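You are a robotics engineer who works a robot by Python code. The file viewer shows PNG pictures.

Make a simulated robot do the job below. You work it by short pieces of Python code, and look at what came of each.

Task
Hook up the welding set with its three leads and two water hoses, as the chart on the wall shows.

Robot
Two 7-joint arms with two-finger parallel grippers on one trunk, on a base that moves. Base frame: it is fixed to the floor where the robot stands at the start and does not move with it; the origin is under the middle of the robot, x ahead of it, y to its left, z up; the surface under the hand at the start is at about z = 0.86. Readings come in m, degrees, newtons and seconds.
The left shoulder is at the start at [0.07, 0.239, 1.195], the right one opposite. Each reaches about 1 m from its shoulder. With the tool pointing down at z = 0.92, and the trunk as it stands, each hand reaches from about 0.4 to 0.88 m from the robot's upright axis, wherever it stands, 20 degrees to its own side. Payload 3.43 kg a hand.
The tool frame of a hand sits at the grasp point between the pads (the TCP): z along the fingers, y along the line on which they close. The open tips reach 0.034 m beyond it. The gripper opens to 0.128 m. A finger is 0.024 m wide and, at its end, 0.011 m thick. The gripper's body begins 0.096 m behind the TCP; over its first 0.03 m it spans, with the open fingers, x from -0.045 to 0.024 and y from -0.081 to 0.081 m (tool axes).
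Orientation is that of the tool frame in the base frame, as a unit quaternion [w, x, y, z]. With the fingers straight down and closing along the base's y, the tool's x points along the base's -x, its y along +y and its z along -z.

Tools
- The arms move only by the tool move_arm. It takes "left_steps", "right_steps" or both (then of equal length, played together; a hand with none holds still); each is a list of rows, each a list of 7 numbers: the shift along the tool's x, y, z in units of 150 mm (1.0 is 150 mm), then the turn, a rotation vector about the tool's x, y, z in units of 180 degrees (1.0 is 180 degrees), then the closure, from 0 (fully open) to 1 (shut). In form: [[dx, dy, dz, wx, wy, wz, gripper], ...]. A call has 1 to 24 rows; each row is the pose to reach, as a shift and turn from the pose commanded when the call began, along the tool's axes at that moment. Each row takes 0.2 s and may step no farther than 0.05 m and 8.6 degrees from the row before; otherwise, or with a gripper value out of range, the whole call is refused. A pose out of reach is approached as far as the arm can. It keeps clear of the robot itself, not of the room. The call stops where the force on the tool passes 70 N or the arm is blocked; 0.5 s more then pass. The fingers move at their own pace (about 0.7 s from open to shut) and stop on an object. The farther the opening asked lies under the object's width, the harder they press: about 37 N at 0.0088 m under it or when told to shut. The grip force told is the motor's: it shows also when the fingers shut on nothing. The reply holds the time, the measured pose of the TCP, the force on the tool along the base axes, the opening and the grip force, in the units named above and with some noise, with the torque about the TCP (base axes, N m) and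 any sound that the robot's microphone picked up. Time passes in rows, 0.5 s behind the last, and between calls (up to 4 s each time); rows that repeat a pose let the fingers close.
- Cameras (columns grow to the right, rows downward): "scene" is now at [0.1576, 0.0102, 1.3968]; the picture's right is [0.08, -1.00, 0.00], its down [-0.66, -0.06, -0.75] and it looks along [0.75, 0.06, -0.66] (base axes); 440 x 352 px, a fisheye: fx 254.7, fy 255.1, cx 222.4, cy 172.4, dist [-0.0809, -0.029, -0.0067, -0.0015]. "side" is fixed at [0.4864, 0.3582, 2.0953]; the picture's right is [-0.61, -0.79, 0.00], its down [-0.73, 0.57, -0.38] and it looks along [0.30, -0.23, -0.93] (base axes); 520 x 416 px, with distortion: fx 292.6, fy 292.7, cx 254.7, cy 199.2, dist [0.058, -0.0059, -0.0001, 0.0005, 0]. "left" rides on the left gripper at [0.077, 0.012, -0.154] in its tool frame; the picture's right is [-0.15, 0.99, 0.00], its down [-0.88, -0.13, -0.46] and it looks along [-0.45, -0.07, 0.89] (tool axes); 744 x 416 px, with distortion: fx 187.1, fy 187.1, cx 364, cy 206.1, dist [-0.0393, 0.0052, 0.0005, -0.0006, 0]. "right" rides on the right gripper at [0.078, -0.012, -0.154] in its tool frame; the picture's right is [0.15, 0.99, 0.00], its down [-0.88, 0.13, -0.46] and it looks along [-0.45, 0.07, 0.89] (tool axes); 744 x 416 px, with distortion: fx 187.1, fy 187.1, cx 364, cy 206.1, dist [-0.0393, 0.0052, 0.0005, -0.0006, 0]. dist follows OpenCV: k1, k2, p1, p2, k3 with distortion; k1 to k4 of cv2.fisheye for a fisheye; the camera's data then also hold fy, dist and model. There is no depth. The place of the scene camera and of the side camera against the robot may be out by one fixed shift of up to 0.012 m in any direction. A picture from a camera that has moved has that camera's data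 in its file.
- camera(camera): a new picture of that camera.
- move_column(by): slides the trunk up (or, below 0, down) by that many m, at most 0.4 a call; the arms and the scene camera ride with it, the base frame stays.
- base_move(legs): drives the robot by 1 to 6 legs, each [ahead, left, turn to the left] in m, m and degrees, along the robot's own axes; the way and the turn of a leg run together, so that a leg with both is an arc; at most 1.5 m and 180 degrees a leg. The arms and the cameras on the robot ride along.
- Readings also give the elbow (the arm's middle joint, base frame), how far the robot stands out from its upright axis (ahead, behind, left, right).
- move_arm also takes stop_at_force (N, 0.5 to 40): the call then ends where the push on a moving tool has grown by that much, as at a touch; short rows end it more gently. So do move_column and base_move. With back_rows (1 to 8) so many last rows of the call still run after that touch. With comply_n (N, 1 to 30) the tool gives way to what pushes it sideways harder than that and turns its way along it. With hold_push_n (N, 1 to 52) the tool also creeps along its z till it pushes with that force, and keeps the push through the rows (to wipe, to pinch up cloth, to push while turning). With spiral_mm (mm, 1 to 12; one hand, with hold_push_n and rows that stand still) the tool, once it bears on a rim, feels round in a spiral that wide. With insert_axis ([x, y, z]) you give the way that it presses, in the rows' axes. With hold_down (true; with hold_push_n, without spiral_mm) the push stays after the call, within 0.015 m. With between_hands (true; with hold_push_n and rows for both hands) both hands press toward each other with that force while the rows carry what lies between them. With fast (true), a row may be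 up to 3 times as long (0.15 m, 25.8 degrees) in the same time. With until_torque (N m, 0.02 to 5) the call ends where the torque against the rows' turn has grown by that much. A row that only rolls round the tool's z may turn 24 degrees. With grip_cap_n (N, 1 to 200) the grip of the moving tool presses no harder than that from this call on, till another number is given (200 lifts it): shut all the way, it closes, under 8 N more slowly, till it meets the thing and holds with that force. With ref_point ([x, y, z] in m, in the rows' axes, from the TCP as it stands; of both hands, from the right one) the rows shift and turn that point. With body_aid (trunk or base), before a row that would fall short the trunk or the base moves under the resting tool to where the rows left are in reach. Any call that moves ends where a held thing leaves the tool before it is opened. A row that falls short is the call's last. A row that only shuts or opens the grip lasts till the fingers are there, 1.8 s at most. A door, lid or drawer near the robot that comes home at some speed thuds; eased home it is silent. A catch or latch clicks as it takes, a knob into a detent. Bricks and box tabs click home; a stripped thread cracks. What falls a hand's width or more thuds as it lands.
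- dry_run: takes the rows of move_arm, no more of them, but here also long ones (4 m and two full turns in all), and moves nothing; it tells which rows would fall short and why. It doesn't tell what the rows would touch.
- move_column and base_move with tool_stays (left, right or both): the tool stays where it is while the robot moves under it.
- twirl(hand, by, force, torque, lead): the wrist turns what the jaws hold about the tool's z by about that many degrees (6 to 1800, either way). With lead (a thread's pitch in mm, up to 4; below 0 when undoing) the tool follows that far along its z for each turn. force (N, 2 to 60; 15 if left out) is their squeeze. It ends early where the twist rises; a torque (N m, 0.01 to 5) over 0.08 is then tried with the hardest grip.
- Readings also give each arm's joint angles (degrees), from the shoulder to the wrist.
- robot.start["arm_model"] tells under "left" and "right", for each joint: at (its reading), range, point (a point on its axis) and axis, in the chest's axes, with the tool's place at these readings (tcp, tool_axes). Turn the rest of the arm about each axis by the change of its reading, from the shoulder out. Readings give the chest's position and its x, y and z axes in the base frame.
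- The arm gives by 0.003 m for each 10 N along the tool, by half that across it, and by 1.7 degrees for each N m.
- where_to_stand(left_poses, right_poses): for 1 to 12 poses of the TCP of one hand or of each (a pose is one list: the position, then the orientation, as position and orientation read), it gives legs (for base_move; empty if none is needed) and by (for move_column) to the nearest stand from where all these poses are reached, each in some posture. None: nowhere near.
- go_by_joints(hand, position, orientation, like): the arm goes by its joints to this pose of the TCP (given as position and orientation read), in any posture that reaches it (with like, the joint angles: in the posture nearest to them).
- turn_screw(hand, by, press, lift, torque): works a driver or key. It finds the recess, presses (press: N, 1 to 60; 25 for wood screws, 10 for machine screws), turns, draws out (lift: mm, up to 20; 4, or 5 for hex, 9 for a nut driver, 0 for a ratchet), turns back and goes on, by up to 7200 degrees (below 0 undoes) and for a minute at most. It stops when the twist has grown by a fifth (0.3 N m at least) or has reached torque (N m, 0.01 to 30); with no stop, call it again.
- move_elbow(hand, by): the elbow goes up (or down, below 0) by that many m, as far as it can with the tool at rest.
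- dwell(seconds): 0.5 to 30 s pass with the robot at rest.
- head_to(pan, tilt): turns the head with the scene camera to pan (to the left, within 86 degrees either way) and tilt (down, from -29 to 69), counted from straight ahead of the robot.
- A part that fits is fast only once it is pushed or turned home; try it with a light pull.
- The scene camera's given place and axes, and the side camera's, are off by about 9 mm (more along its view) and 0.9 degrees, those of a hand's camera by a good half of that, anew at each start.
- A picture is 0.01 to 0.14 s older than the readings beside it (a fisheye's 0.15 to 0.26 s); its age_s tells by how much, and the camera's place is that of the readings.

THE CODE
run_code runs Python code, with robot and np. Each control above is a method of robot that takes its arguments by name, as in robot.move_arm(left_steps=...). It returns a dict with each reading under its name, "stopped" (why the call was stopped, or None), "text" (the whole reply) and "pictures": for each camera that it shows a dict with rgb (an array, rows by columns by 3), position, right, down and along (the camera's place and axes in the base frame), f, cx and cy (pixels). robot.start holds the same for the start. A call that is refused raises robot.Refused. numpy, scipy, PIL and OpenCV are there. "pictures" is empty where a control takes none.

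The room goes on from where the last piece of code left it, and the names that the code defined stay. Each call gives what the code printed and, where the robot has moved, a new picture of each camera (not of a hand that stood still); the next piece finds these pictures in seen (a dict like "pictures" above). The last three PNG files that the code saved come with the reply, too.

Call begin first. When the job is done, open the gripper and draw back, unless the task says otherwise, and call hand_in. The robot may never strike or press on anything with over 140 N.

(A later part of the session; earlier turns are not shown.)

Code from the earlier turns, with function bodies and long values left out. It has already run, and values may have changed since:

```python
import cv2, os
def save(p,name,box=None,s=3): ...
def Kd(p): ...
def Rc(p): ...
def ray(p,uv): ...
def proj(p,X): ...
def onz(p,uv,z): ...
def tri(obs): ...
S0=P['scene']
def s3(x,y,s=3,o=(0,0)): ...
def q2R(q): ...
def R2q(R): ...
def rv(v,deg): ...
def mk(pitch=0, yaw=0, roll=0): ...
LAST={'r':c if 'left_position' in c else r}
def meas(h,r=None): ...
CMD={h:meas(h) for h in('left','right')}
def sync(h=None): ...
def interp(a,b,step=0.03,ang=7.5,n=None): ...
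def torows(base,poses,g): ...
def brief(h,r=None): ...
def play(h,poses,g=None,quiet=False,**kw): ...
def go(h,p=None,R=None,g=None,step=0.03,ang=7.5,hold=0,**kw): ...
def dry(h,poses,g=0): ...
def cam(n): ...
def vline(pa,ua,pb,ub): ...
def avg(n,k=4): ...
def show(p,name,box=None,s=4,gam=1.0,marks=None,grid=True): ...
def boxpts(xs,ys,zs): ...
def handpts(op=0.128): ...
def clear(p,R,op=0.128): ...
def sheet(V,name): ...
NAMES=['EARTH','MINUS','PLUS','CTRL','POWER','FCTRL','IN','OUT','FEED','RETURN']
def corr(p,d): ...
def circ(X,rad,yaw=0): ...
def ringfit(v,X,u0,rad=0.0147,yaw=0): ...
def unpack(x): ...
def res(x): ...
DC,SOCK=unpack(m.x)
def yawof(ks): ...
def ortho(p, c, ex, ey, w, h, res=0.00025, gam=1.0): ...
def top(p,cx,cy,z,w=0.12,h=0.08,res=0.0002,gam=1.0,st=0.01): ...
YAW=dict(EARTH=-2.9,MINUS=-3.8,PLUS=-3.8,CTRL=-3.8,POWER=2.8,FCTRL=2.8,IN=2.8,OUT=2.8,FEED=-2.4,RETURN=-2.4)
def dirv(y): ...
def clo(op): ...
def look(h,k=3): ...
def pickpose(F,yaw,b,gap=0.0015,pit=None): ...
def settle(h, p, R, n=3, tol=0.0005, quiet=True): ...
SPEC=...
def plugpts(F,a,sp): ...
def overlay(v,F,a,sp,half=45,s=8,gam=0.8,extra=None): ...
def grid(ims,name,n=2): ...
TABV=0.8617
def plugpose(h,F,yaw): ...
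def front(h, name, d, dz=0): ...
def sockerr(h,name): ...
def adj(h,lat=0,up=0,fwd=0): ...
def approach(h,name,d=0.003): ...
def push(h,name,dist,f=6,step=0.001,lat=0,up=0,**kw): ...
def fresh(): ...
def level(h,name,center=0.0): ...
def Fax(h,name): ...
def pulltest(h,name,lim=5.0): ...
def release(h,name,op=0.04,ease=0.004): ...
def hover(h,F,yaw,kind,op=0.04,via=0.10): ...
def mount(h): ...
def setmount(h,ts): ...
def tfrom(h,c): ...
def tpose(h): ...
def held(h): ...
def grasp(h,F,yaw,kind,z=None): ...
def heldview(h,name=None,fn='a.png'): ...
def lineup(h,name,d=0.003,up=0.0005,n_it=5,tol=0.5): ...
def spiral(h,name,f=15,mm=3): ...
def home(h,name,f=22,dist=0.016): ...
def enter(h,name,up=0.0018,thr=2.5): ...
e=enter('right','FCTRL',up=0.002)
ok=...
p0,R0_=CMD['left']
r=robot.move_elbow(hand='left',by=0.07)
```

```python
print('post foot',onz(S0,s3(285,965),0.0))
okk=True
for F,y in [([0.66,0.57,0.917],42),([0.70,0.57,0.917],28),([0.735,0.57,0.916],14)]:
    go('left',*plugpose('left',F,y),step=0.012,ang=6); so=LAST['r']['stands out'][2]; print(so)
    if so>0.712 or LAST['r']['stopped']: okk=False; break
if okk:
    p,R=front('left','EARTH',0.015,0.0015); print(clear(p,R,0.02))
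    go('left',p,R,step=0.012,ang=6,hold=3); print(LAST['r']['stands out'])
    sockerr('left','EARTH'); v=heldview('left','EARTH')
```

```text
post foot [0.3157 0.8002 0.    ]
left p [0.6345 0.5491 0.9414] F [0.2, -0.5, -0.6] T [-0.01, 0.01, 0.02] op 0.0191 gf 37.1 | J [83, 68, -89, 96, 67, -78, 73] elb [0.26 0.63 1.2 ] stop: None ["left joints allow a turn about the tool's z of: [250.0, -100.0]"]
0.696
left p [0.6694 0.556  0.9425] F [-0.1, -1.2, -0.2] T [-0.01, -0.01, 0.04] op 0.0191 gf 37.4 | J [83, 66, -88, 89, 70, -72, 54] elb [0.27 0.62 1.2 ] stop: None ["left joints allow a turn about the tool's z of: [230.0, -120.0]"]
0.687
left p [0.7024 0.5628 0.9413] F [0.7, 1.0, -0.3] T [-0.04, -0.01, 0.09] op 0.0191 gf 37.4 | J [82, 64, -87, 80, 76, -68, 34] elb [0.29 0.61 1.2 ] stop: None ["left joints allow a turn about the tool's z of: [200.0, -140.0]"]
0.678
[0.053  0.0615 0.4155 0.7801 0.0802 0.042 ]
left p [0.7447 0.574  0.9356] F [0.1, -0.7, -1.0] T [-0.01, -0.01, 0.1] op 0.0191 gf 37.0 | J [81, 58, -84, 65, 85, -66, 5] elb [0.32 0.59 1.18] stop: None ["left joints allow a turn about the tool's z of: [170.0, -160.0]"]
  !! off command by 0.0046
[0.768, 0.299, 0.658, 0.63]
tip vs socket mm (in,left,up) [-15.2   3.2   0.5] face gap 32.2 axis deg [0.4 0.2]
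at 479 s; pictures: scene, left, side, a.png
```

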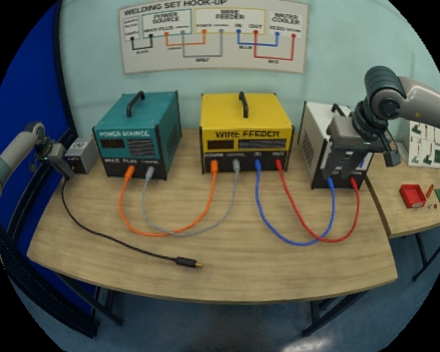

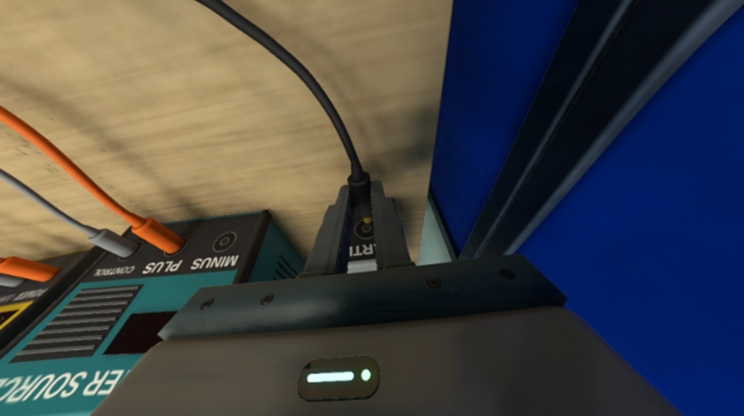

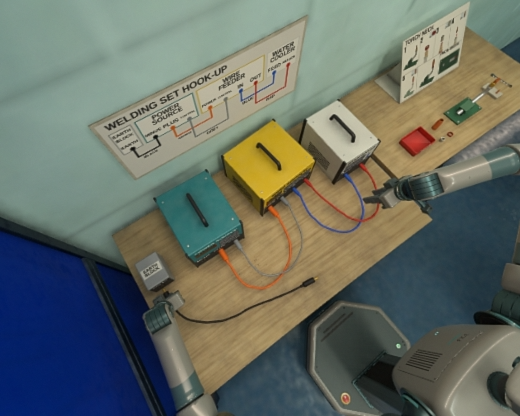

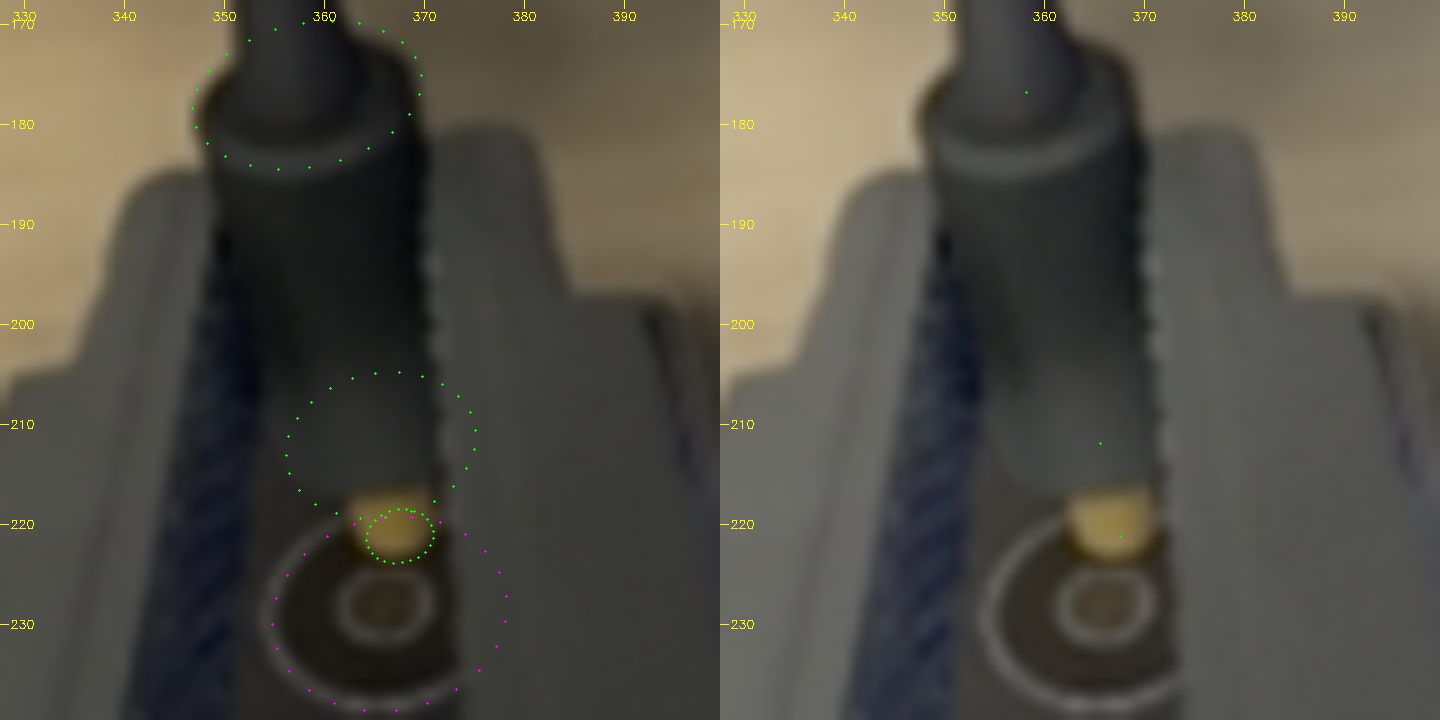

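```python
adj('left',lat=-0.0008)
e=enter('left','EARTH',up=0.0012)
ok='snap' in LAST['r']['text']
if e[0]>2.5 and not ok:
    ok=home('left','EARTH',dist=min(0.023,(17-e[0])/1000+0.009))
print('snap',ok)
v=heldview('left','EARTH')
if ok: pulltest('left','EARTH')
```

```text
tip vs socket mm (in,left,up) [-15.2   2.4   0.5] face gap 32.2 axis deg [0.4 0.2]
tip vs socket mm (in,left,up) [-1.6 -1.8  4. ] face gap 18.6 axis deg [0.3 0.2]
tip vs socket mm (in,left,up) [-3.3  0.4  1.5] face gap 20.3 axis deg [0.4 0.3]
left p [0.7611 0.5696 0.938 ] F [-6.0, -0.2, 1.5] T [-0.05, 0.03, 0.03] op 0.0191 gf 36.8 | J [81, 55, -83, 60, 85, -67, 2] elb [0.34 0.57 1.18] stop: None ["left joints allow a turn about the tool's z of: [170.0, -170.0]"]
tip vs socket mm (in,left,up) [ 4.  -0.4  3.3] face gap 13.0 axis deg [0.1 0. ]
left p [0.7752 0.568  0.9391] F [-9.5, -0.1, 2.7] T [0.04, 0.14, 0.06] op 0.0191 gf 37.2 | J [81, 52, -82, 55, 86, -68, 0] elb [0.36 0.56 1.18] stop: stopped in row 23 (left hand): the force on the tool changed by as much as was asked; the commanded pose now lies on the row's line, as far along as the tool got ["left joints allow a turn about the tool's z of: [170.0, -170.0]", 'heard: snap', "stopped in row 23 (left hand): the force on the tool changed by as much as was asked; the commanded pose now lies on the row's line, as far along as the tool got"]
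tip vs socket mm (in,left,up) [16.7 -0.6  1.5] face gap 0.3 axis deg [-0.1 -0.6]
snap True
  axial F -8.9 [-8.97 -0.39  2.37] moved -0.1 mm
  axial F -5.1 [-5.09  0.05  2.17] moved -0.2 mm
  axial F -2.2 [-2.23  0.26  2.11] moved -0.3 mm
  axial F 0.6 [0.64 1.6  2.62] moved -0.5 mm
  axial F 3.4 [3.46 2.08 2.87] moved -0.6 mm
  !! off command by 0.0045
  axial F 3.4 [3.51 2.36 2.69] moved -0.6 mm
  !! off command by 0.0053
  axial F 5.7 [5.84 2.27 2.59] moved -0.7 mm
at 496 s; pictures: scene, left, side, a.png
```

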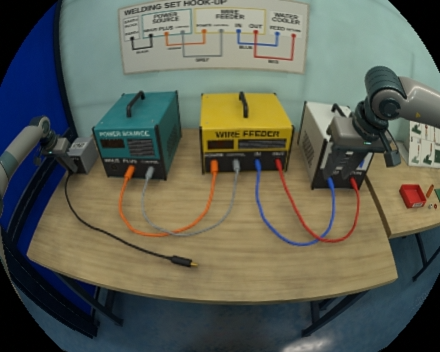

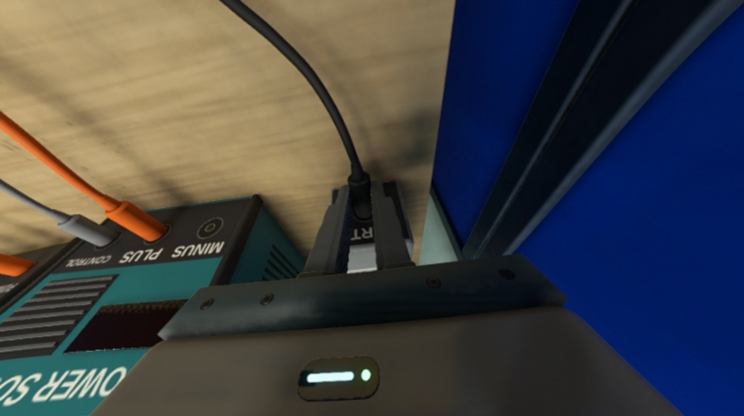

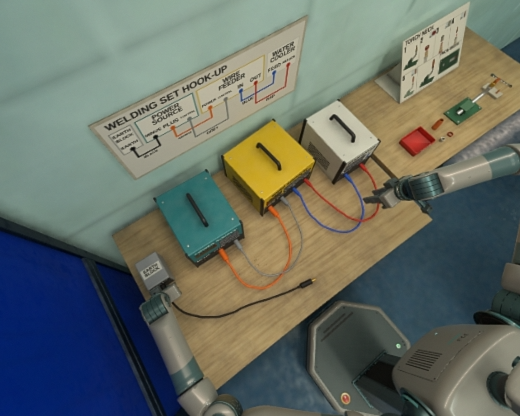

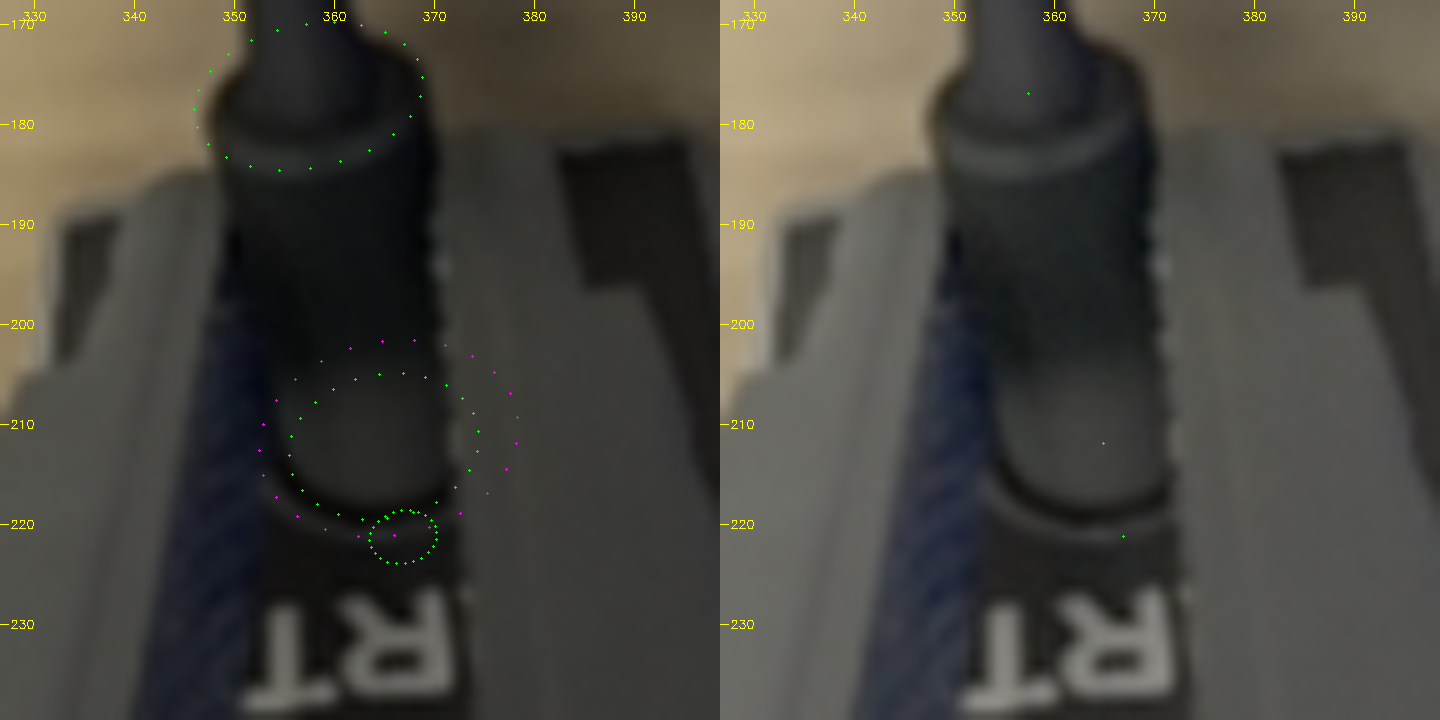

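```python
release('left','EARTH',op=0.042,ease=0.003)
go('left',[0.68,0.36,1.04],mk(18,0)); print(LAST['r']['stands out'])
go('left',[0.58,0.16,1.03],mk(14,-35)); print(LAST['r']['stands out'])
p,R=pickpose([0.46,0.07],-103,0.024)
r=dry('left',[(p+[0,0,0.1],R),(p,R),(p+[0,0,0.1],R),front('left','MINUS',0.02)])
go('left',[0.51,0.09,1.01],mk(12,-65),hold=2); print(LAST['r']['stands out'])
v=look('left'); grid([top(v,0.47,0.11,TABV+0.0107,0.24,0.18,0.0002,st=0.02)],'a.png',1)
```

```text
F before opening [2.3, 1.2, 3.0]
left p [0.7292 0.5701 1.0102] F [-0.9, -0.4, -0.5] T [-0.03, 0.0, -0.02] op 0.0422 gf 0.0 | J [86, 60, -80, 70, 83, -75, 7] elb [0.31 0.6  1.21] stop: None ["left joints allow a turn about the tool's z of: [170.0, -160.0]"]
left p [0.6778 0.3585 1.0404] F [0.0, 0.3, -1.0] T [-0.01, 0.01, -0.01] op 0.0422 gf 0.1 | J [87, 55, -78, 100, 77, -86, 45] elb [0.34 0.57 1.21] stop: None ["left joints allow a turn about the tool's z of: [210.0, -130.0]"]
[0.7, 0.299, 0.651, 0.631]
left p [0.5786 0.161  1.0292] F [0.2, 0.2, 0.0] T [0.0, 0.0, 0.05] op 0.0422 gf 0.0 | J [85, 42, -77, 117, 82, -89, 39] elb [0.41 0.5  1.2 ] stop: None ["left joints allow a turn about the tool's z of: [210.0, -130.0]"]
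[0.617, 0.299, 0.581, 0.632]
every row is in reach
left p [0.5086 0.093  1.0124] F [-0.7, -0.2, 0.0] T [0.01, 0.02, 0.0] op 0.0422 gf 0.1 | J [83, 36, -78, 124, 85, -88, 22] elb [0.43 0.47 1.19] stop: None ["left joints allow a turn about the tool's z of: [190.0, -150.0]"]
  !! off command by 0.0041
[0.583, 0.299, 0.542, 0.632]
at 508 s; pictures: scene, left, side, a.png
```

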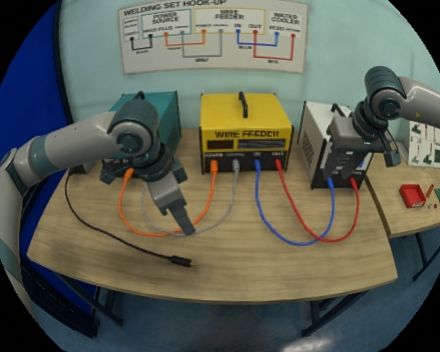

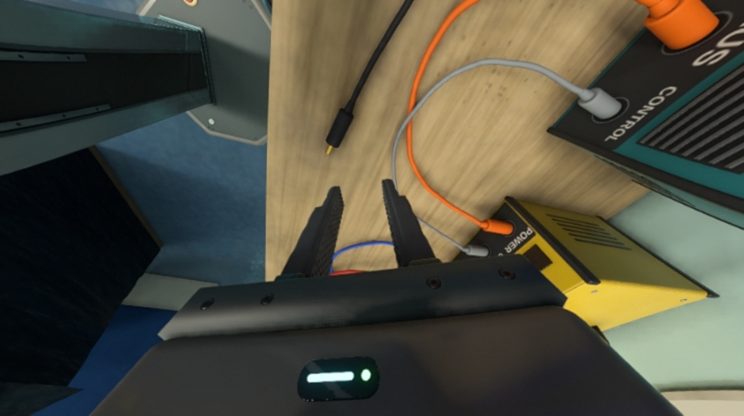

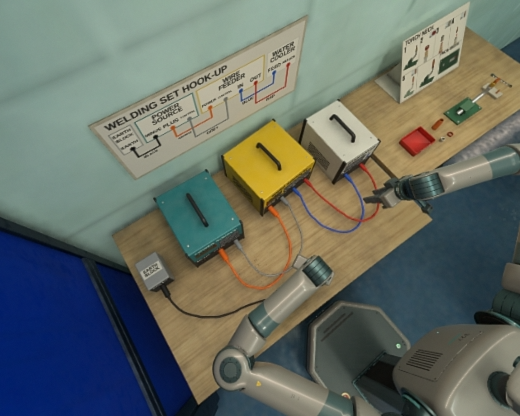

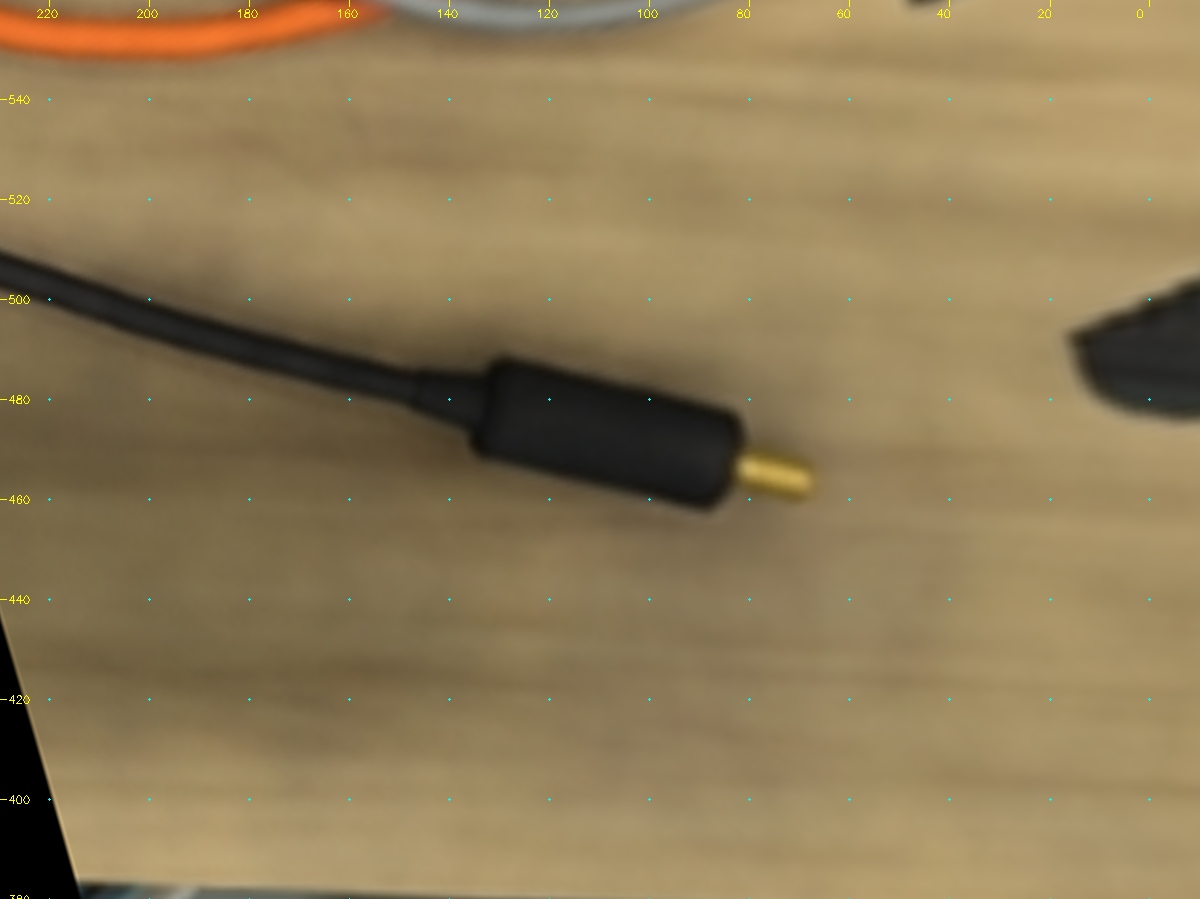

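```python
sync('left')
v=hover('left',[0.4672,0.084],-103.5,'lead',op=0.042,via=0.08)
```

```text
clear [0.382  0.2115 0.256  0.4222 0.4512]
left p [0.4756 0.1175 0.9774] F [0.1, -0.1, 0.4] T [0.01, 0.01, 0.0] op 0.0422 gf 0.1 | J [82, 45, -83, 124, 95, -76, -26] elb [0.39 0.52 1.18] stop: None ["left joints allow a turn about the tool's z of: [140.0, -200.0]"]
left p [0.4758 0.1179 0.9261] F [-0.6, -0.6, 0.1] T [-0.03, 0.01, -0.01] op 0.0422 gf 0.0 | J [77, 45, -85, 123, 89, -74, -27] elb [0.38 0.52 1.15] stop: None ["left joints allow a turn about the tool's z of: [140.0, -200.0]"]
at 511 s; pictures: scene, left, side, a.png
```

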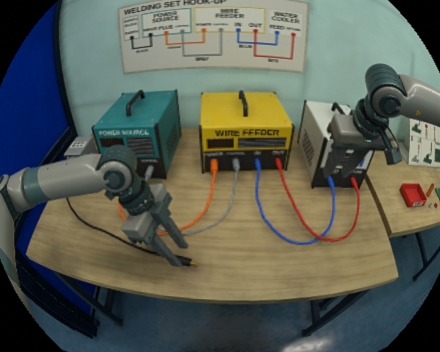

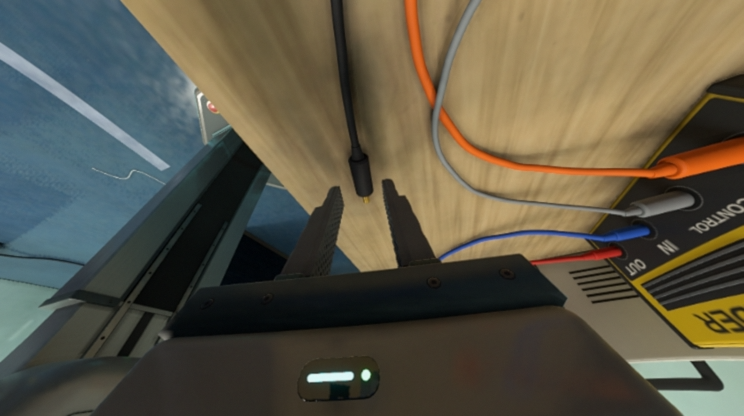

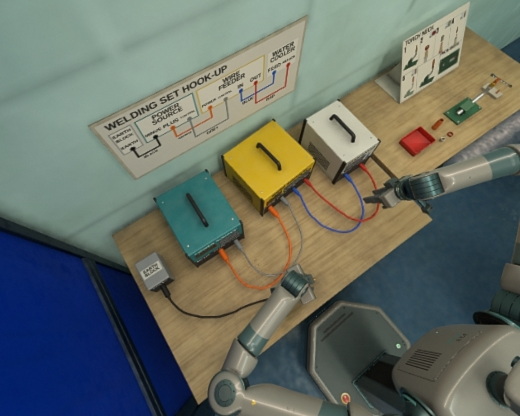

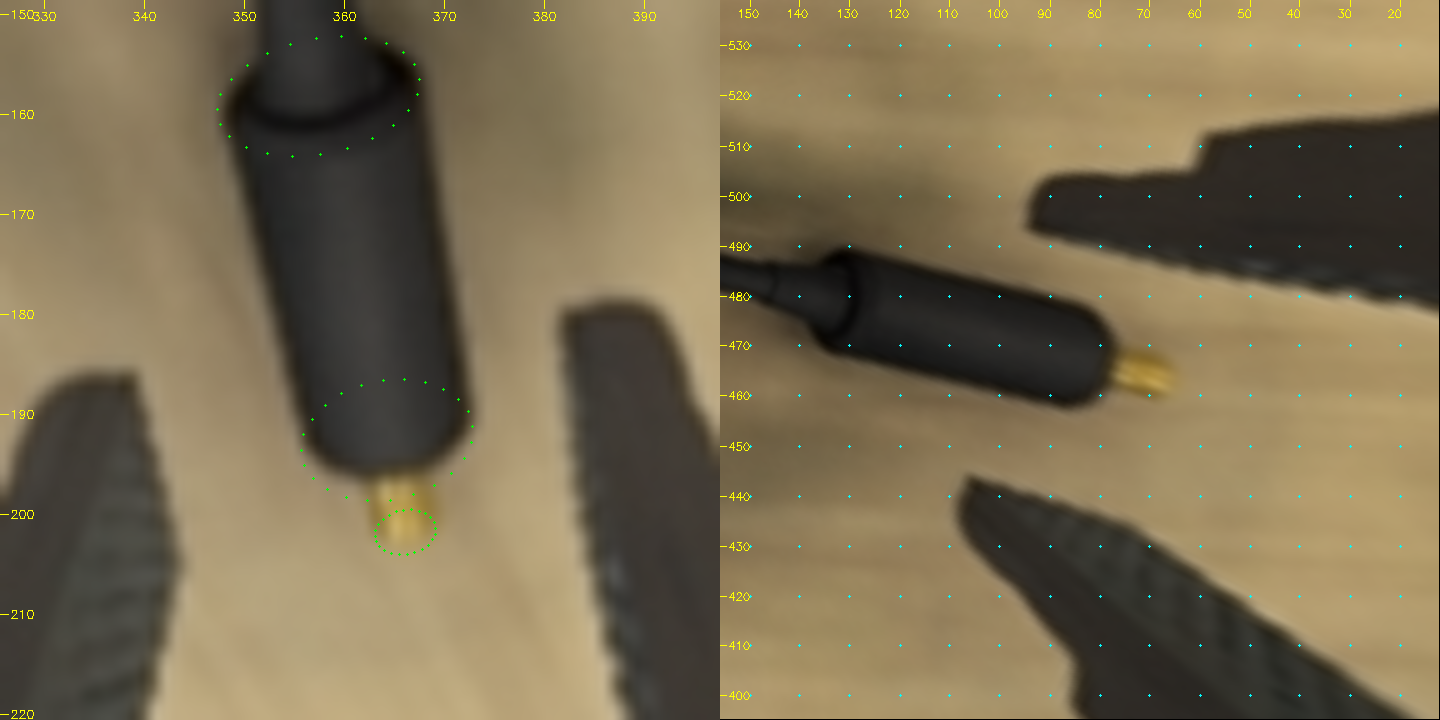

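```python
grasp('left',[0.4675,0.0845],-103.5,'lead')
p0,R0_=CMD['left']
go('left',p0+[0.008,0.025,0.04],step=0.012,quiet=True)
for F,y in [([0.55,0.20,0.99],-70),([0.65,0.31,1.00],-35),([0.725,0.38,0.965],-8)]:
    go('left',*plugpose('left',F,y),step=0.014,ang=6)
p,R=front('left','MINUS',0.015,0.0015); print(clear(p,R,0.02))
go('left',p,R,step=0.012,ang=6,hold=3)
sockerr('left','MINUS'); v=heldview('left','MINUS')
```

```text
left p [0.4768 0.1192 0.8974] F [-0.7, -0.4, -0.7] T [0.03, -0.01, 0.01] op 0.0191 gf 36.6 | J [74, 45, -86, 122, 86, -72, -28] elb [0.38 0.52 1.13] stop: None ["left joints allow a turn about the tool's z of: [140.0, -200.0]"]
in hand [-0.0246  0.      0.0359] [-0.9378  0.      0.3472]
left p [0.5379 0.2322 1.0134] F [0.6, 0.2, -1.1] T [-0.06, 0.03, 0.01] op 0.0191 gf 37.2 | J [84, 58, -79, 120, 94, -76, -9] elb [0.32 0.59 1.2 ] stop: None ["left joints allow a turn about the tool's z of: [160.0, -180.0]"]
left p [0.6218 0.3277 1.0239] F [0.1, 0.3, -0.8] T [-0.04, -0.02, 0.0] op 0.0191 gf 37.3 | J [85, 61, -78, 109, 85, -78, 13] elb [0.3 0.6 1.2] stop: None ["left joints allow a turn about the tool's z of: [180.0, -160.0]"]
left p [0.69   0.3849 0.9864] F [0.0, 0.2, -1.1] T [-0.06, 0.0, 0.0] op 0.0191 gf 37.3 | J [82, 58, -79, 98, 76, -77, 32] elb [0.33 0.58 1.19] stop: None ["left joints allow a turn about the tool's z of: [200.0, -140.0]"]
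[0.1323 0.0417 0.2412 0.5946 0.2643 0.0427]
left p [0.7236 0.383  0.9366] F [0.6, -0.5, -0.2] T [-0.03, 0.02, -0.01] op 0.0191 gf 37.3 | J [80, 53, -84, 90, 73, -71, 34] elb [0.35 0.56 1.18] stop: None ["left joints allow a turn about the tool's z of: [210.0, -140.0]"]
tip vs socket mm (in,left,up) [-14.7  -2.    0.7] face gap 31.7 axis deg [-0.3 -0.1]
at 526 s; pictures: scene, left, side, a.png
```

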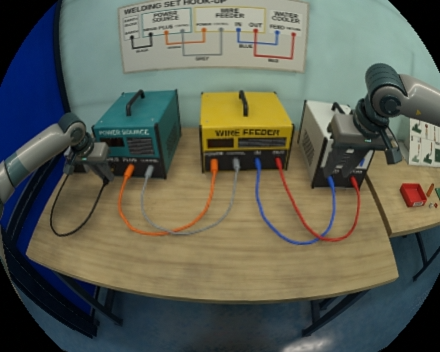

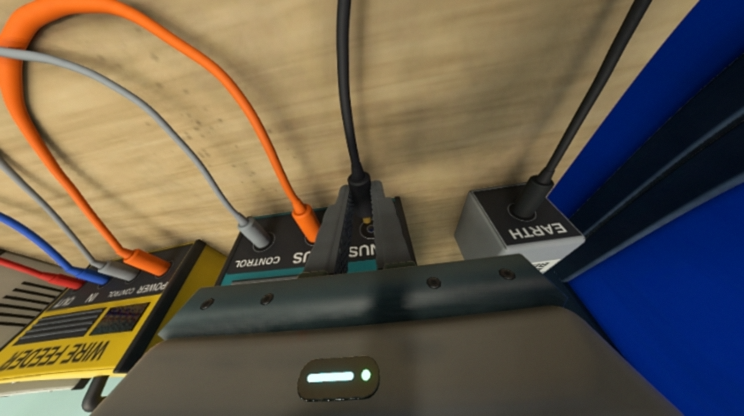

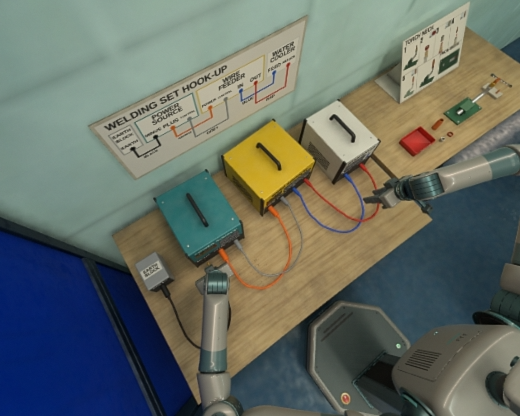

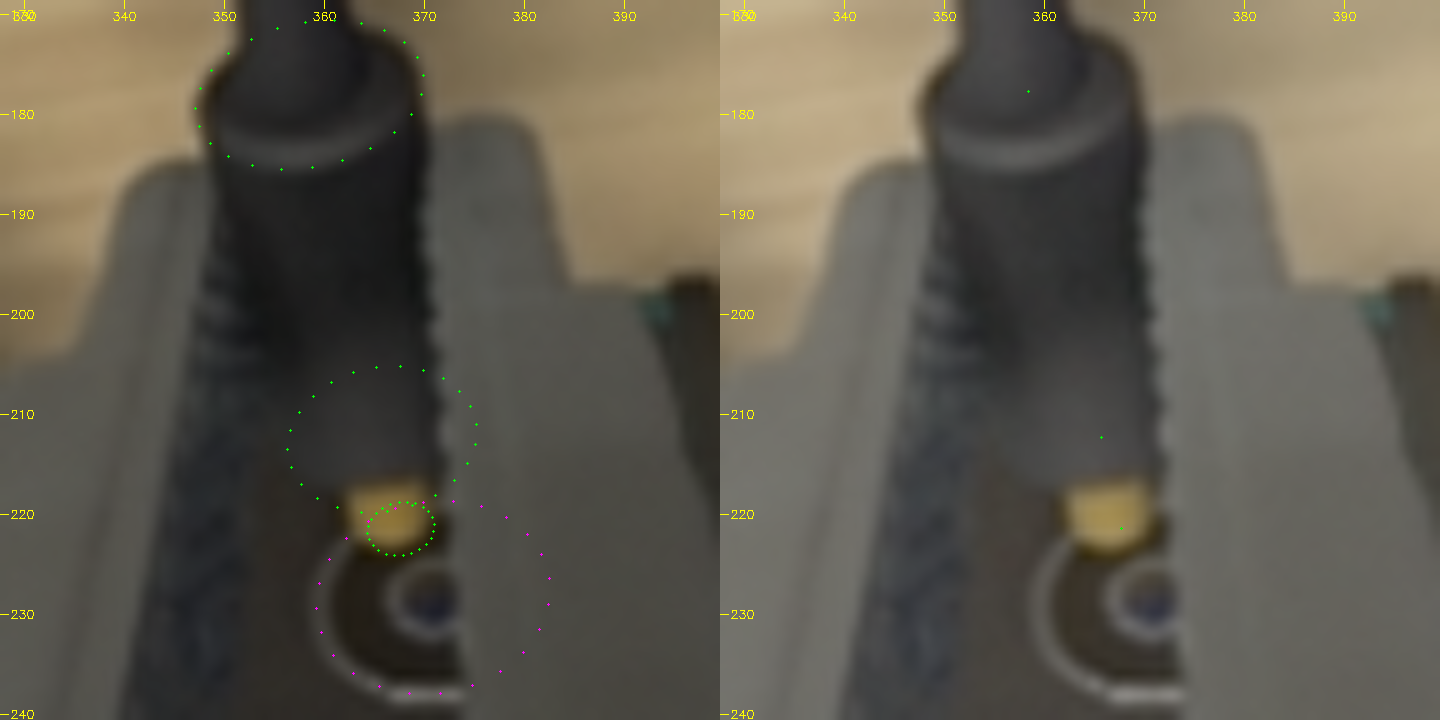

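```python
adj('left',lat=-0.001)
e=enter('left','MINUS',up=0.0018)
ok='snap' in LAST['r']['text']
if e[0]>2.5 and not ok:
    ok=home('left','MINUS',dist=min(0.023,(17-e[0])/1000+0.009))
print('snap',ok)
v=heldview('left','MINUS')
if ok: pulltest('left','MINUS')
```

```text
tip vs socket mm (in,left,up) [-14.7  -3.    0.7] face gap 31.7 axis deg [-0.3 -0.1]
tip vs socket mm (in,left,up) [-4.7 -0.1  0.3] face gap 21.7 axis deg [-0.3 -0.2]
tip vs socket mm (in,left,up) [-1.2  0.3  1.6] face gap 18.2 axis deg [-0.3 -0.2]
tip vs socket mm (in,left,up) [-4.4 -0.6  3.1] face gap 21.4 axis deg [-0.3 -0.1]
left p [0.7454 0.3861 0.939 ] F [-2.6, -0.1, -1.8] T [0.0, 0.17, 0.01] op 0.0191 gf 37.3 | J [80, 51, -83, 85, 74, -72, 32] elb [0.36 0.55 1.17] stop: None ["left joints allow a turn about the tool's z of: [200.0, -140.0]"]
tip vs socket mm (in,left,up) [5.8 0.4 1.6] face gap 11.2 axis deg [-0.2 -0.4]
left p [0.758  0.385  0.9384] F [-21.4, 0.3, -1.2] T [-0.02, 0.36, 0.01] op 0.0191 gf 36.8 | J [81, 48, -83, 80, 75, -72, 29] elb [0.38 0.54 1.17] stop: None ["left joints allow a turn about the tool's z of: [200.0, -150.0]", 'heard: snap']
  !! off command by 0.0081
tip vs socket mm (in,left,up) [18.9 -0.3  1.4] face gap -2.0 axis deg [-0.1 -1.3]
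snap True
  axial F -21.8 [-21.82   0.49   0.09] moved 0.0 mm
  !! off command by 0.0062
  axial F -17.6 [-17.55   1.15  -0.43] moved -0.1 mm
  !! off command by 0.0047
  axial F -11.6 [-11.63   0.32  -1.27] moved -0.2 mm
  axial F -6.4 [-6.43 -0.74 -1.86] moved -0.2 mm
  axial F -6.0 [-6.08 -0.81 -2.07] moved -0.3 mm
  axial F -1.5 [-1.5  -0.59 -2.61] moved 0.1 mm
  axial F -0.8 [-0.92 -1.42 -2.65] moved 0.1 mm
  !! off command by 0.0045
  axial F 2.1 [ 2.05 -0.89 -2.66] moved 0.1 mm
  !! off command by 0.0052
  axial F 5.2 [ 5.18 -0.51 -2.34] moved -0.0 mm
at 545 s; pictures: scene, left, side, a.png
```

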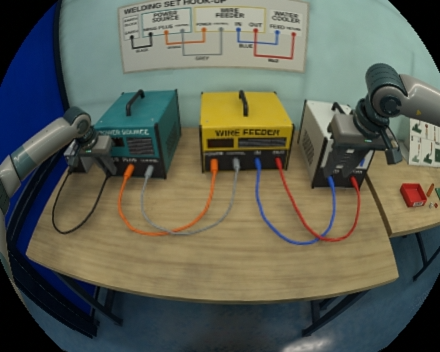

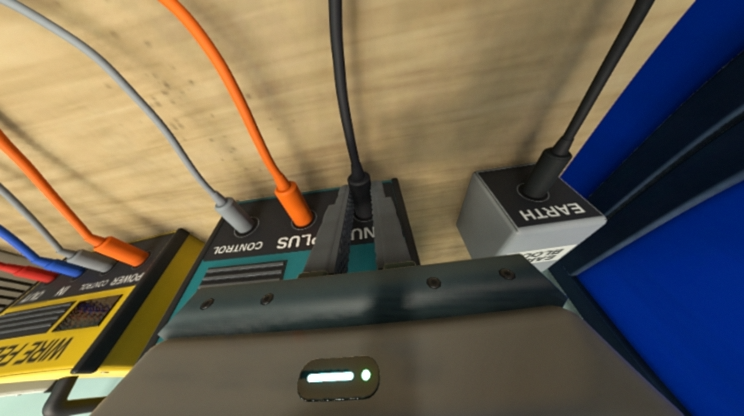

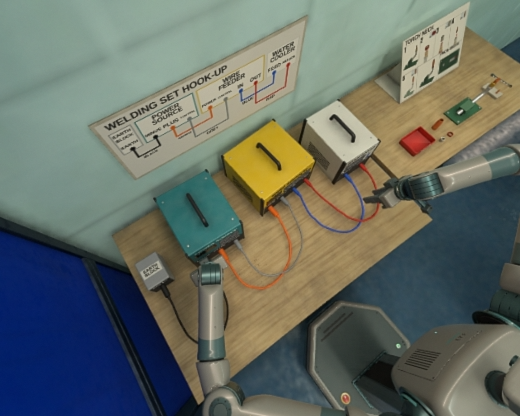

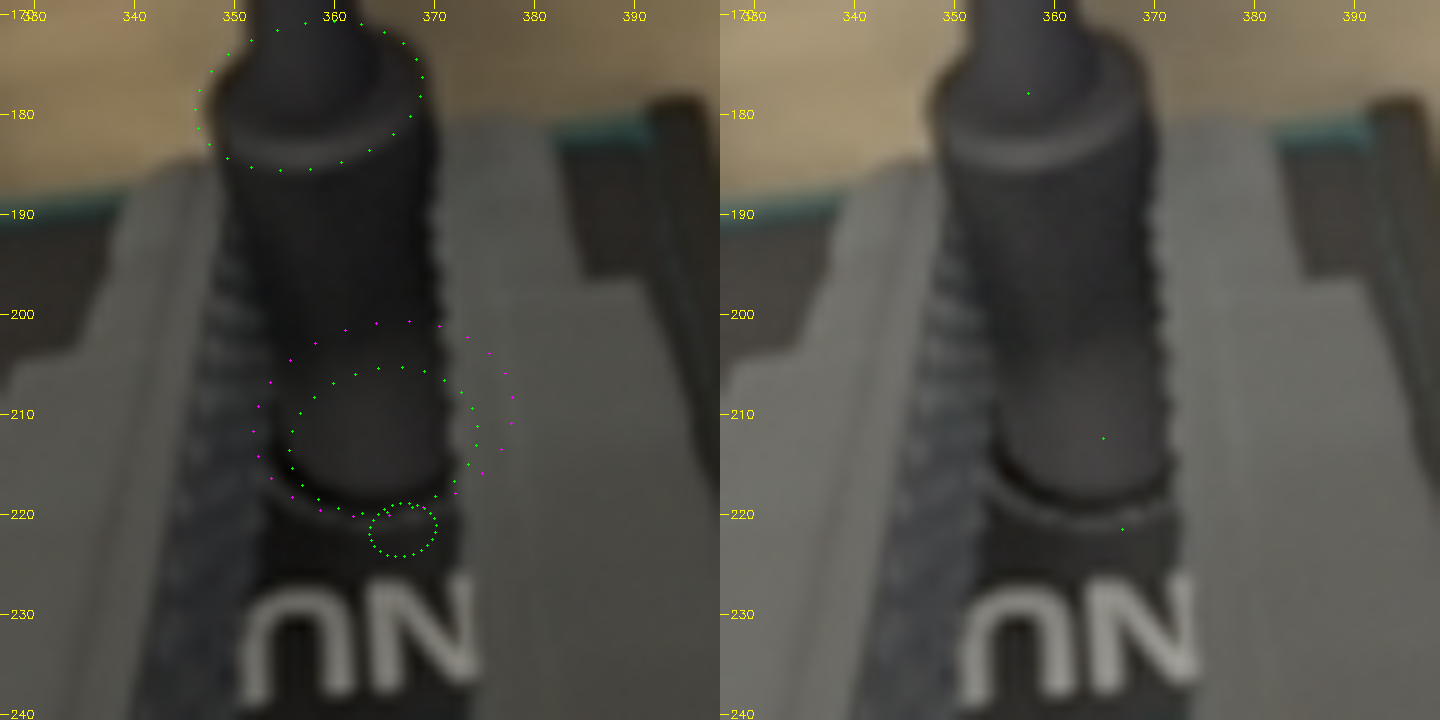

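```python
release('left','MINUS',op=0.042,ease=0.002)
KIND=dict(EARTH='lead',MINUS='lead',PLUS='lead',CTRL='ctrl',POWER='lead',FCTRL='ctrl',IN='hose',OUT='hose',FEED='hose',RETURN='hose')
tiles={}
def insp(h,p,R,names):
    print('clear',clear(p,R,0.042).min())
    go(h,p,R,hold=2,quiet=True); v=look(h)
    for k in names:
        im=overlay(v,SOCK[k]+[0,0,0.001],dirv(YAW[k]),dict(SPEC[KIND[k]],pr=0,pl=0),half=45,s=4,gam=0.6,extra=[circ(SOCK[k],0.0147,np.radians(YAW[k]))])
        cv2.putText(im,k,(140,350),0,0.7,(255,255,255),2); tiles[k]=im
insp('left',[0.70,0.53,1.00],mk(12,40),['EARTH'])
insp('left',[0.68,0.44,1.00],mk(12,40),['MINUS'])
insp('left',[0.68,0.36,1.00],mk(12,50),['PLUS','CTRL'])
go('left',[0.55,0.35,1.15],mk(10,0),g=0.0)
sync('right')
insp('right',[0.72,-0.09,1.00],mk(12,-50),['POWER','FCTRL'])
insp('right',[0.70,-0.05,1.00],mk(12,40),['IN','OUT'])
go('right',[0.62,-0.20,1.03],mk(12,0),quiet=True)
insp('right',[0.63,-0.46,1.00],mk(12,-45),['FEED','RETURN'])
grid([tiles[k] for k in NAMES],'a.png',4)
```

```text
!! off command by 0.0041
F before opening [1.2, -2.0, -2.6]
left p [0.712  0.3865 1.0122] F [-0.7, 0.3, 0.1] T [-0.01, -0.01, 0.0] op 0.0423 gf 0.0 | J [85, 55, -80, 93, 76, -79, 34] elb [0.35 0.57 1.21] stop: None ["left joints allow a turn about the tool's z of: [200.0, -140.0]"]
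clear 0.0438804472296459
clear 0.03707766453790803
clear 0.02960245694797516
left p [0.5501 0.3498 1.1502] F [-1.3, -0.6, -0.5] T [0.02, 0.0, -0.02] op 0.1278 gf 0.0 | J [100, 60, -75, 114, 96, -104, 54] elb [0.31 0.59 1.26] stop: None ["left joints allow a turn about the tool's z of: [220.0, -120.0]"]
clear 0.014786052266484925
clear 0.04206061709728653
clear 0.02288497111319232
at 567 s; pictures: scene, right, left, side, a.png
```

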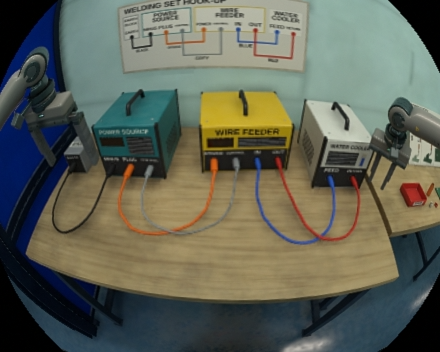

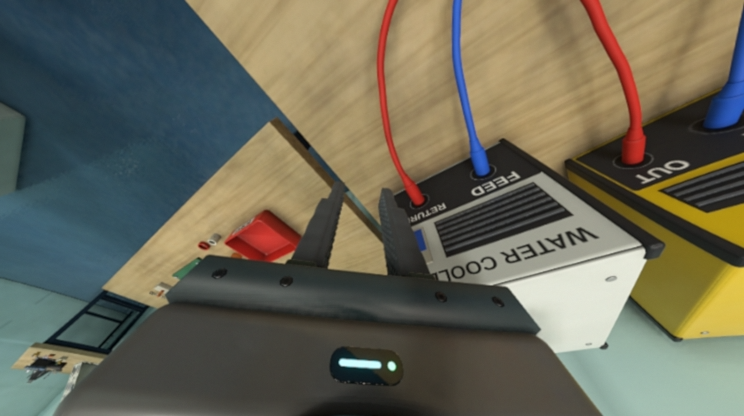

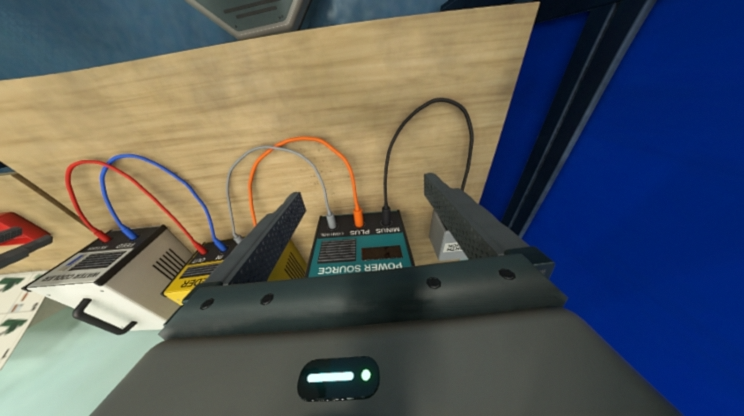

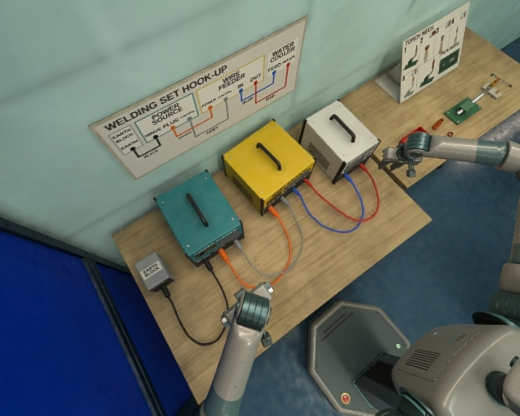

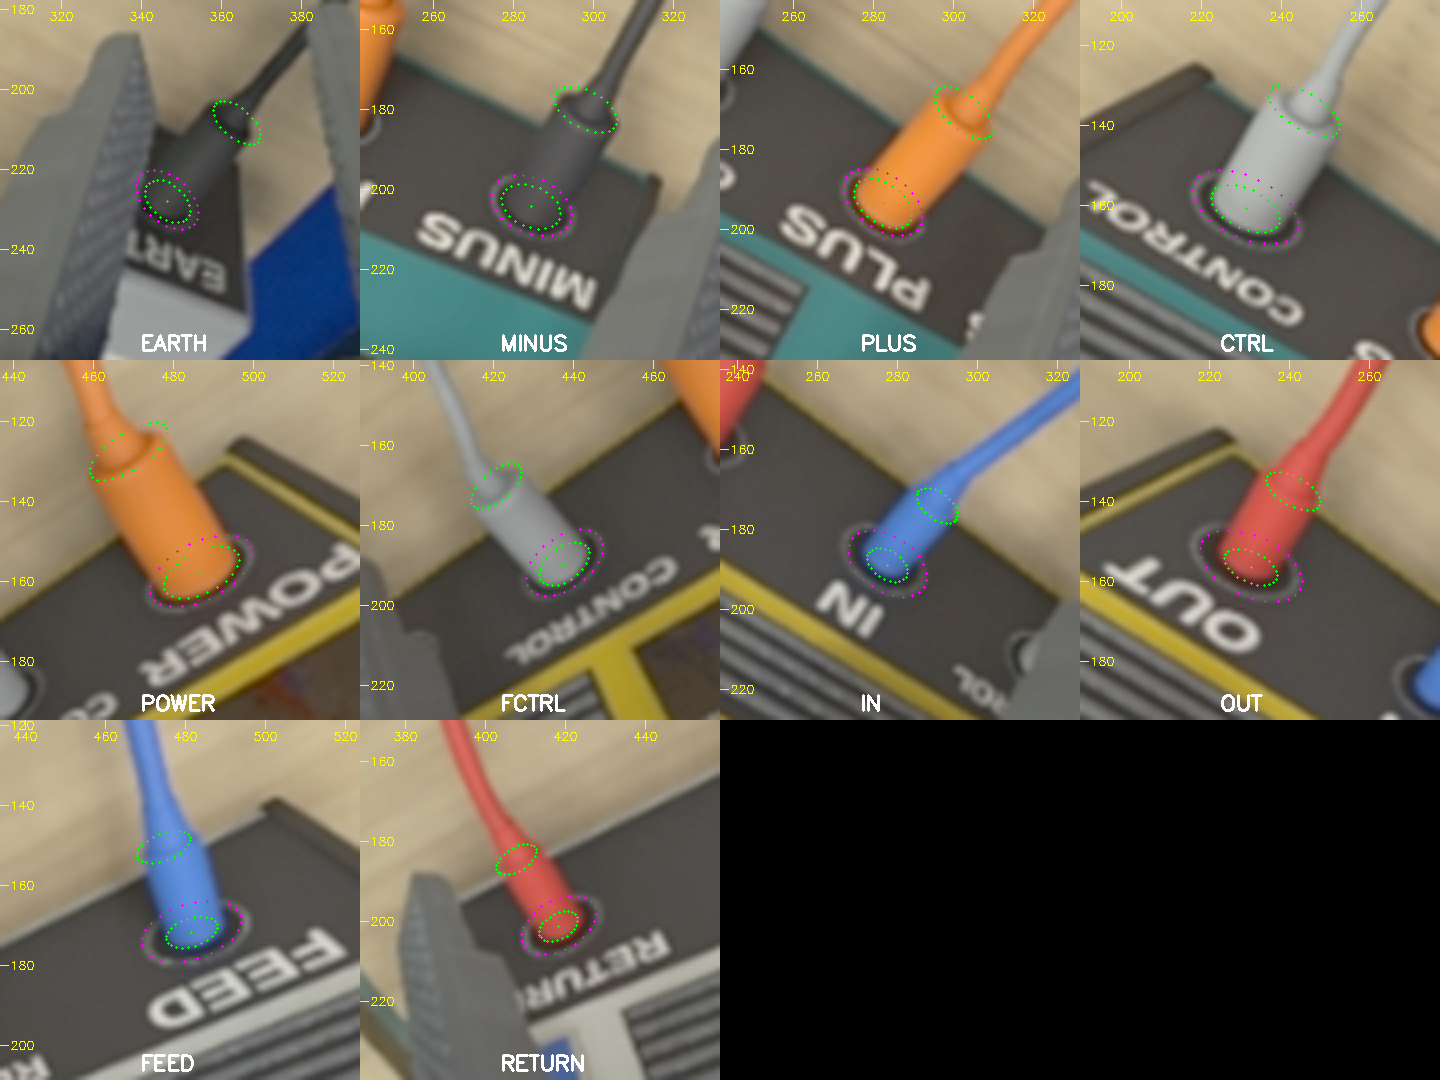

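```python
go('right',[0.55,-0.45,1.08],mk(12,-20))
go('right',[0.50,-0.42,1.18],mk(5,0),g=0.0,hold=3)
go('left',[0.50,0.36,1.22],mk(5,0),g=0.0,hold=2)
r=robot.dwell(seconds=3); print(r['text'])
show(avg('scene',3),'a.png',(20,0,420,300),3.5,grid=False)
```

```text
right p [ 0.551  -0.449   1.0794] F [-0.8, 0.4, -0.1] T [0.02, 0.03, -0.03] op 0.0382 gf 0.0 | J [123, 70, -115, 114, -89, 85, -118] elb [ 0.23 -0.63  1.3 ] stop: None ["right joints allow a turn about the tool's z of: [290.0, -50.0]"]
right p [ 0.5008 -0.4203  1.1799] F [0.0, 0.4, -1.0] T [-0.01, 0.03, 0.02] op 0.1278 gf 0.1 | J [132, 68, -109, 112, -72, 99, -137] elb [ 0.22 -0.63  1.33] stop: None ["right joints allow a turn about the tool's z of: [310.0, -30.0]"]
left p [0.4995 0.3586 1.2192] F [-1.3, 0.1, 0.5] T [-0.04, 0.0, 0.01] op 0.1278 gf 0.2 | J [116, 61, -83, 112, 109, -109, 55] elb [0.28 0.6  1.32] stop: None ["left joints allow a turn about the tool's z of: [230.0, -120.0]"]
time: 574.8
left_position: [0.4994, 0.359, 1.2191]
left_orientation: [0.042, 0.0, 0.999, 0.002]
left_contact_force: [-0.2, 0.5, -0.4]
left_mean force: [-0.01, 0.09, -0.11]
left_wrist_torque: [0.0, -0.02, 0.03]
left_opening: 0.1278
left_finger_force: 0.1
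left_joint angles: [115.8, 61.1, -83.3, 112.2, 109.4, -108.8, 54.8]
left_elbow: [0.2792, 0.5997, 1.3216]
right_position: [0.5008, -0.4201, 1.1813]
right_orientation: [0.045, -0.003, 0.999, -0.002]
right_contact_force: [-0.4, 0.3, -0.1]
right_mean force: [-0.04, -0.05, -0.04]
right_wrist_torque: [-0.02, -0.01, -0.01]
right_opening: 0.1278
right_finger_force: 0.1
right_joint angles: [131.7, 67.7, -109.3, 112.1, -72.2, 98.8, -136.8]
right_elbow: [0.2181, -0.6234, 1.3317]
trunk travel left (down, up): [-0.695, 0.245]
robot x, y, heading: [-0.0004, 0.0009, 0.1]
stands out: [0.54, 0.299, 0.675, 0.704]
chest position: [0.0027, -0.0007, 1.2139]
chest axes: [[1.0, 0.0, -0.0031], [0.0, 1.0, 0.0002], [0.0031, -0.0002, 1.0]]
head pan, tilt: [0.1, 40.0]
at 575 s; pictures: scene, right, left, side, a.png
```

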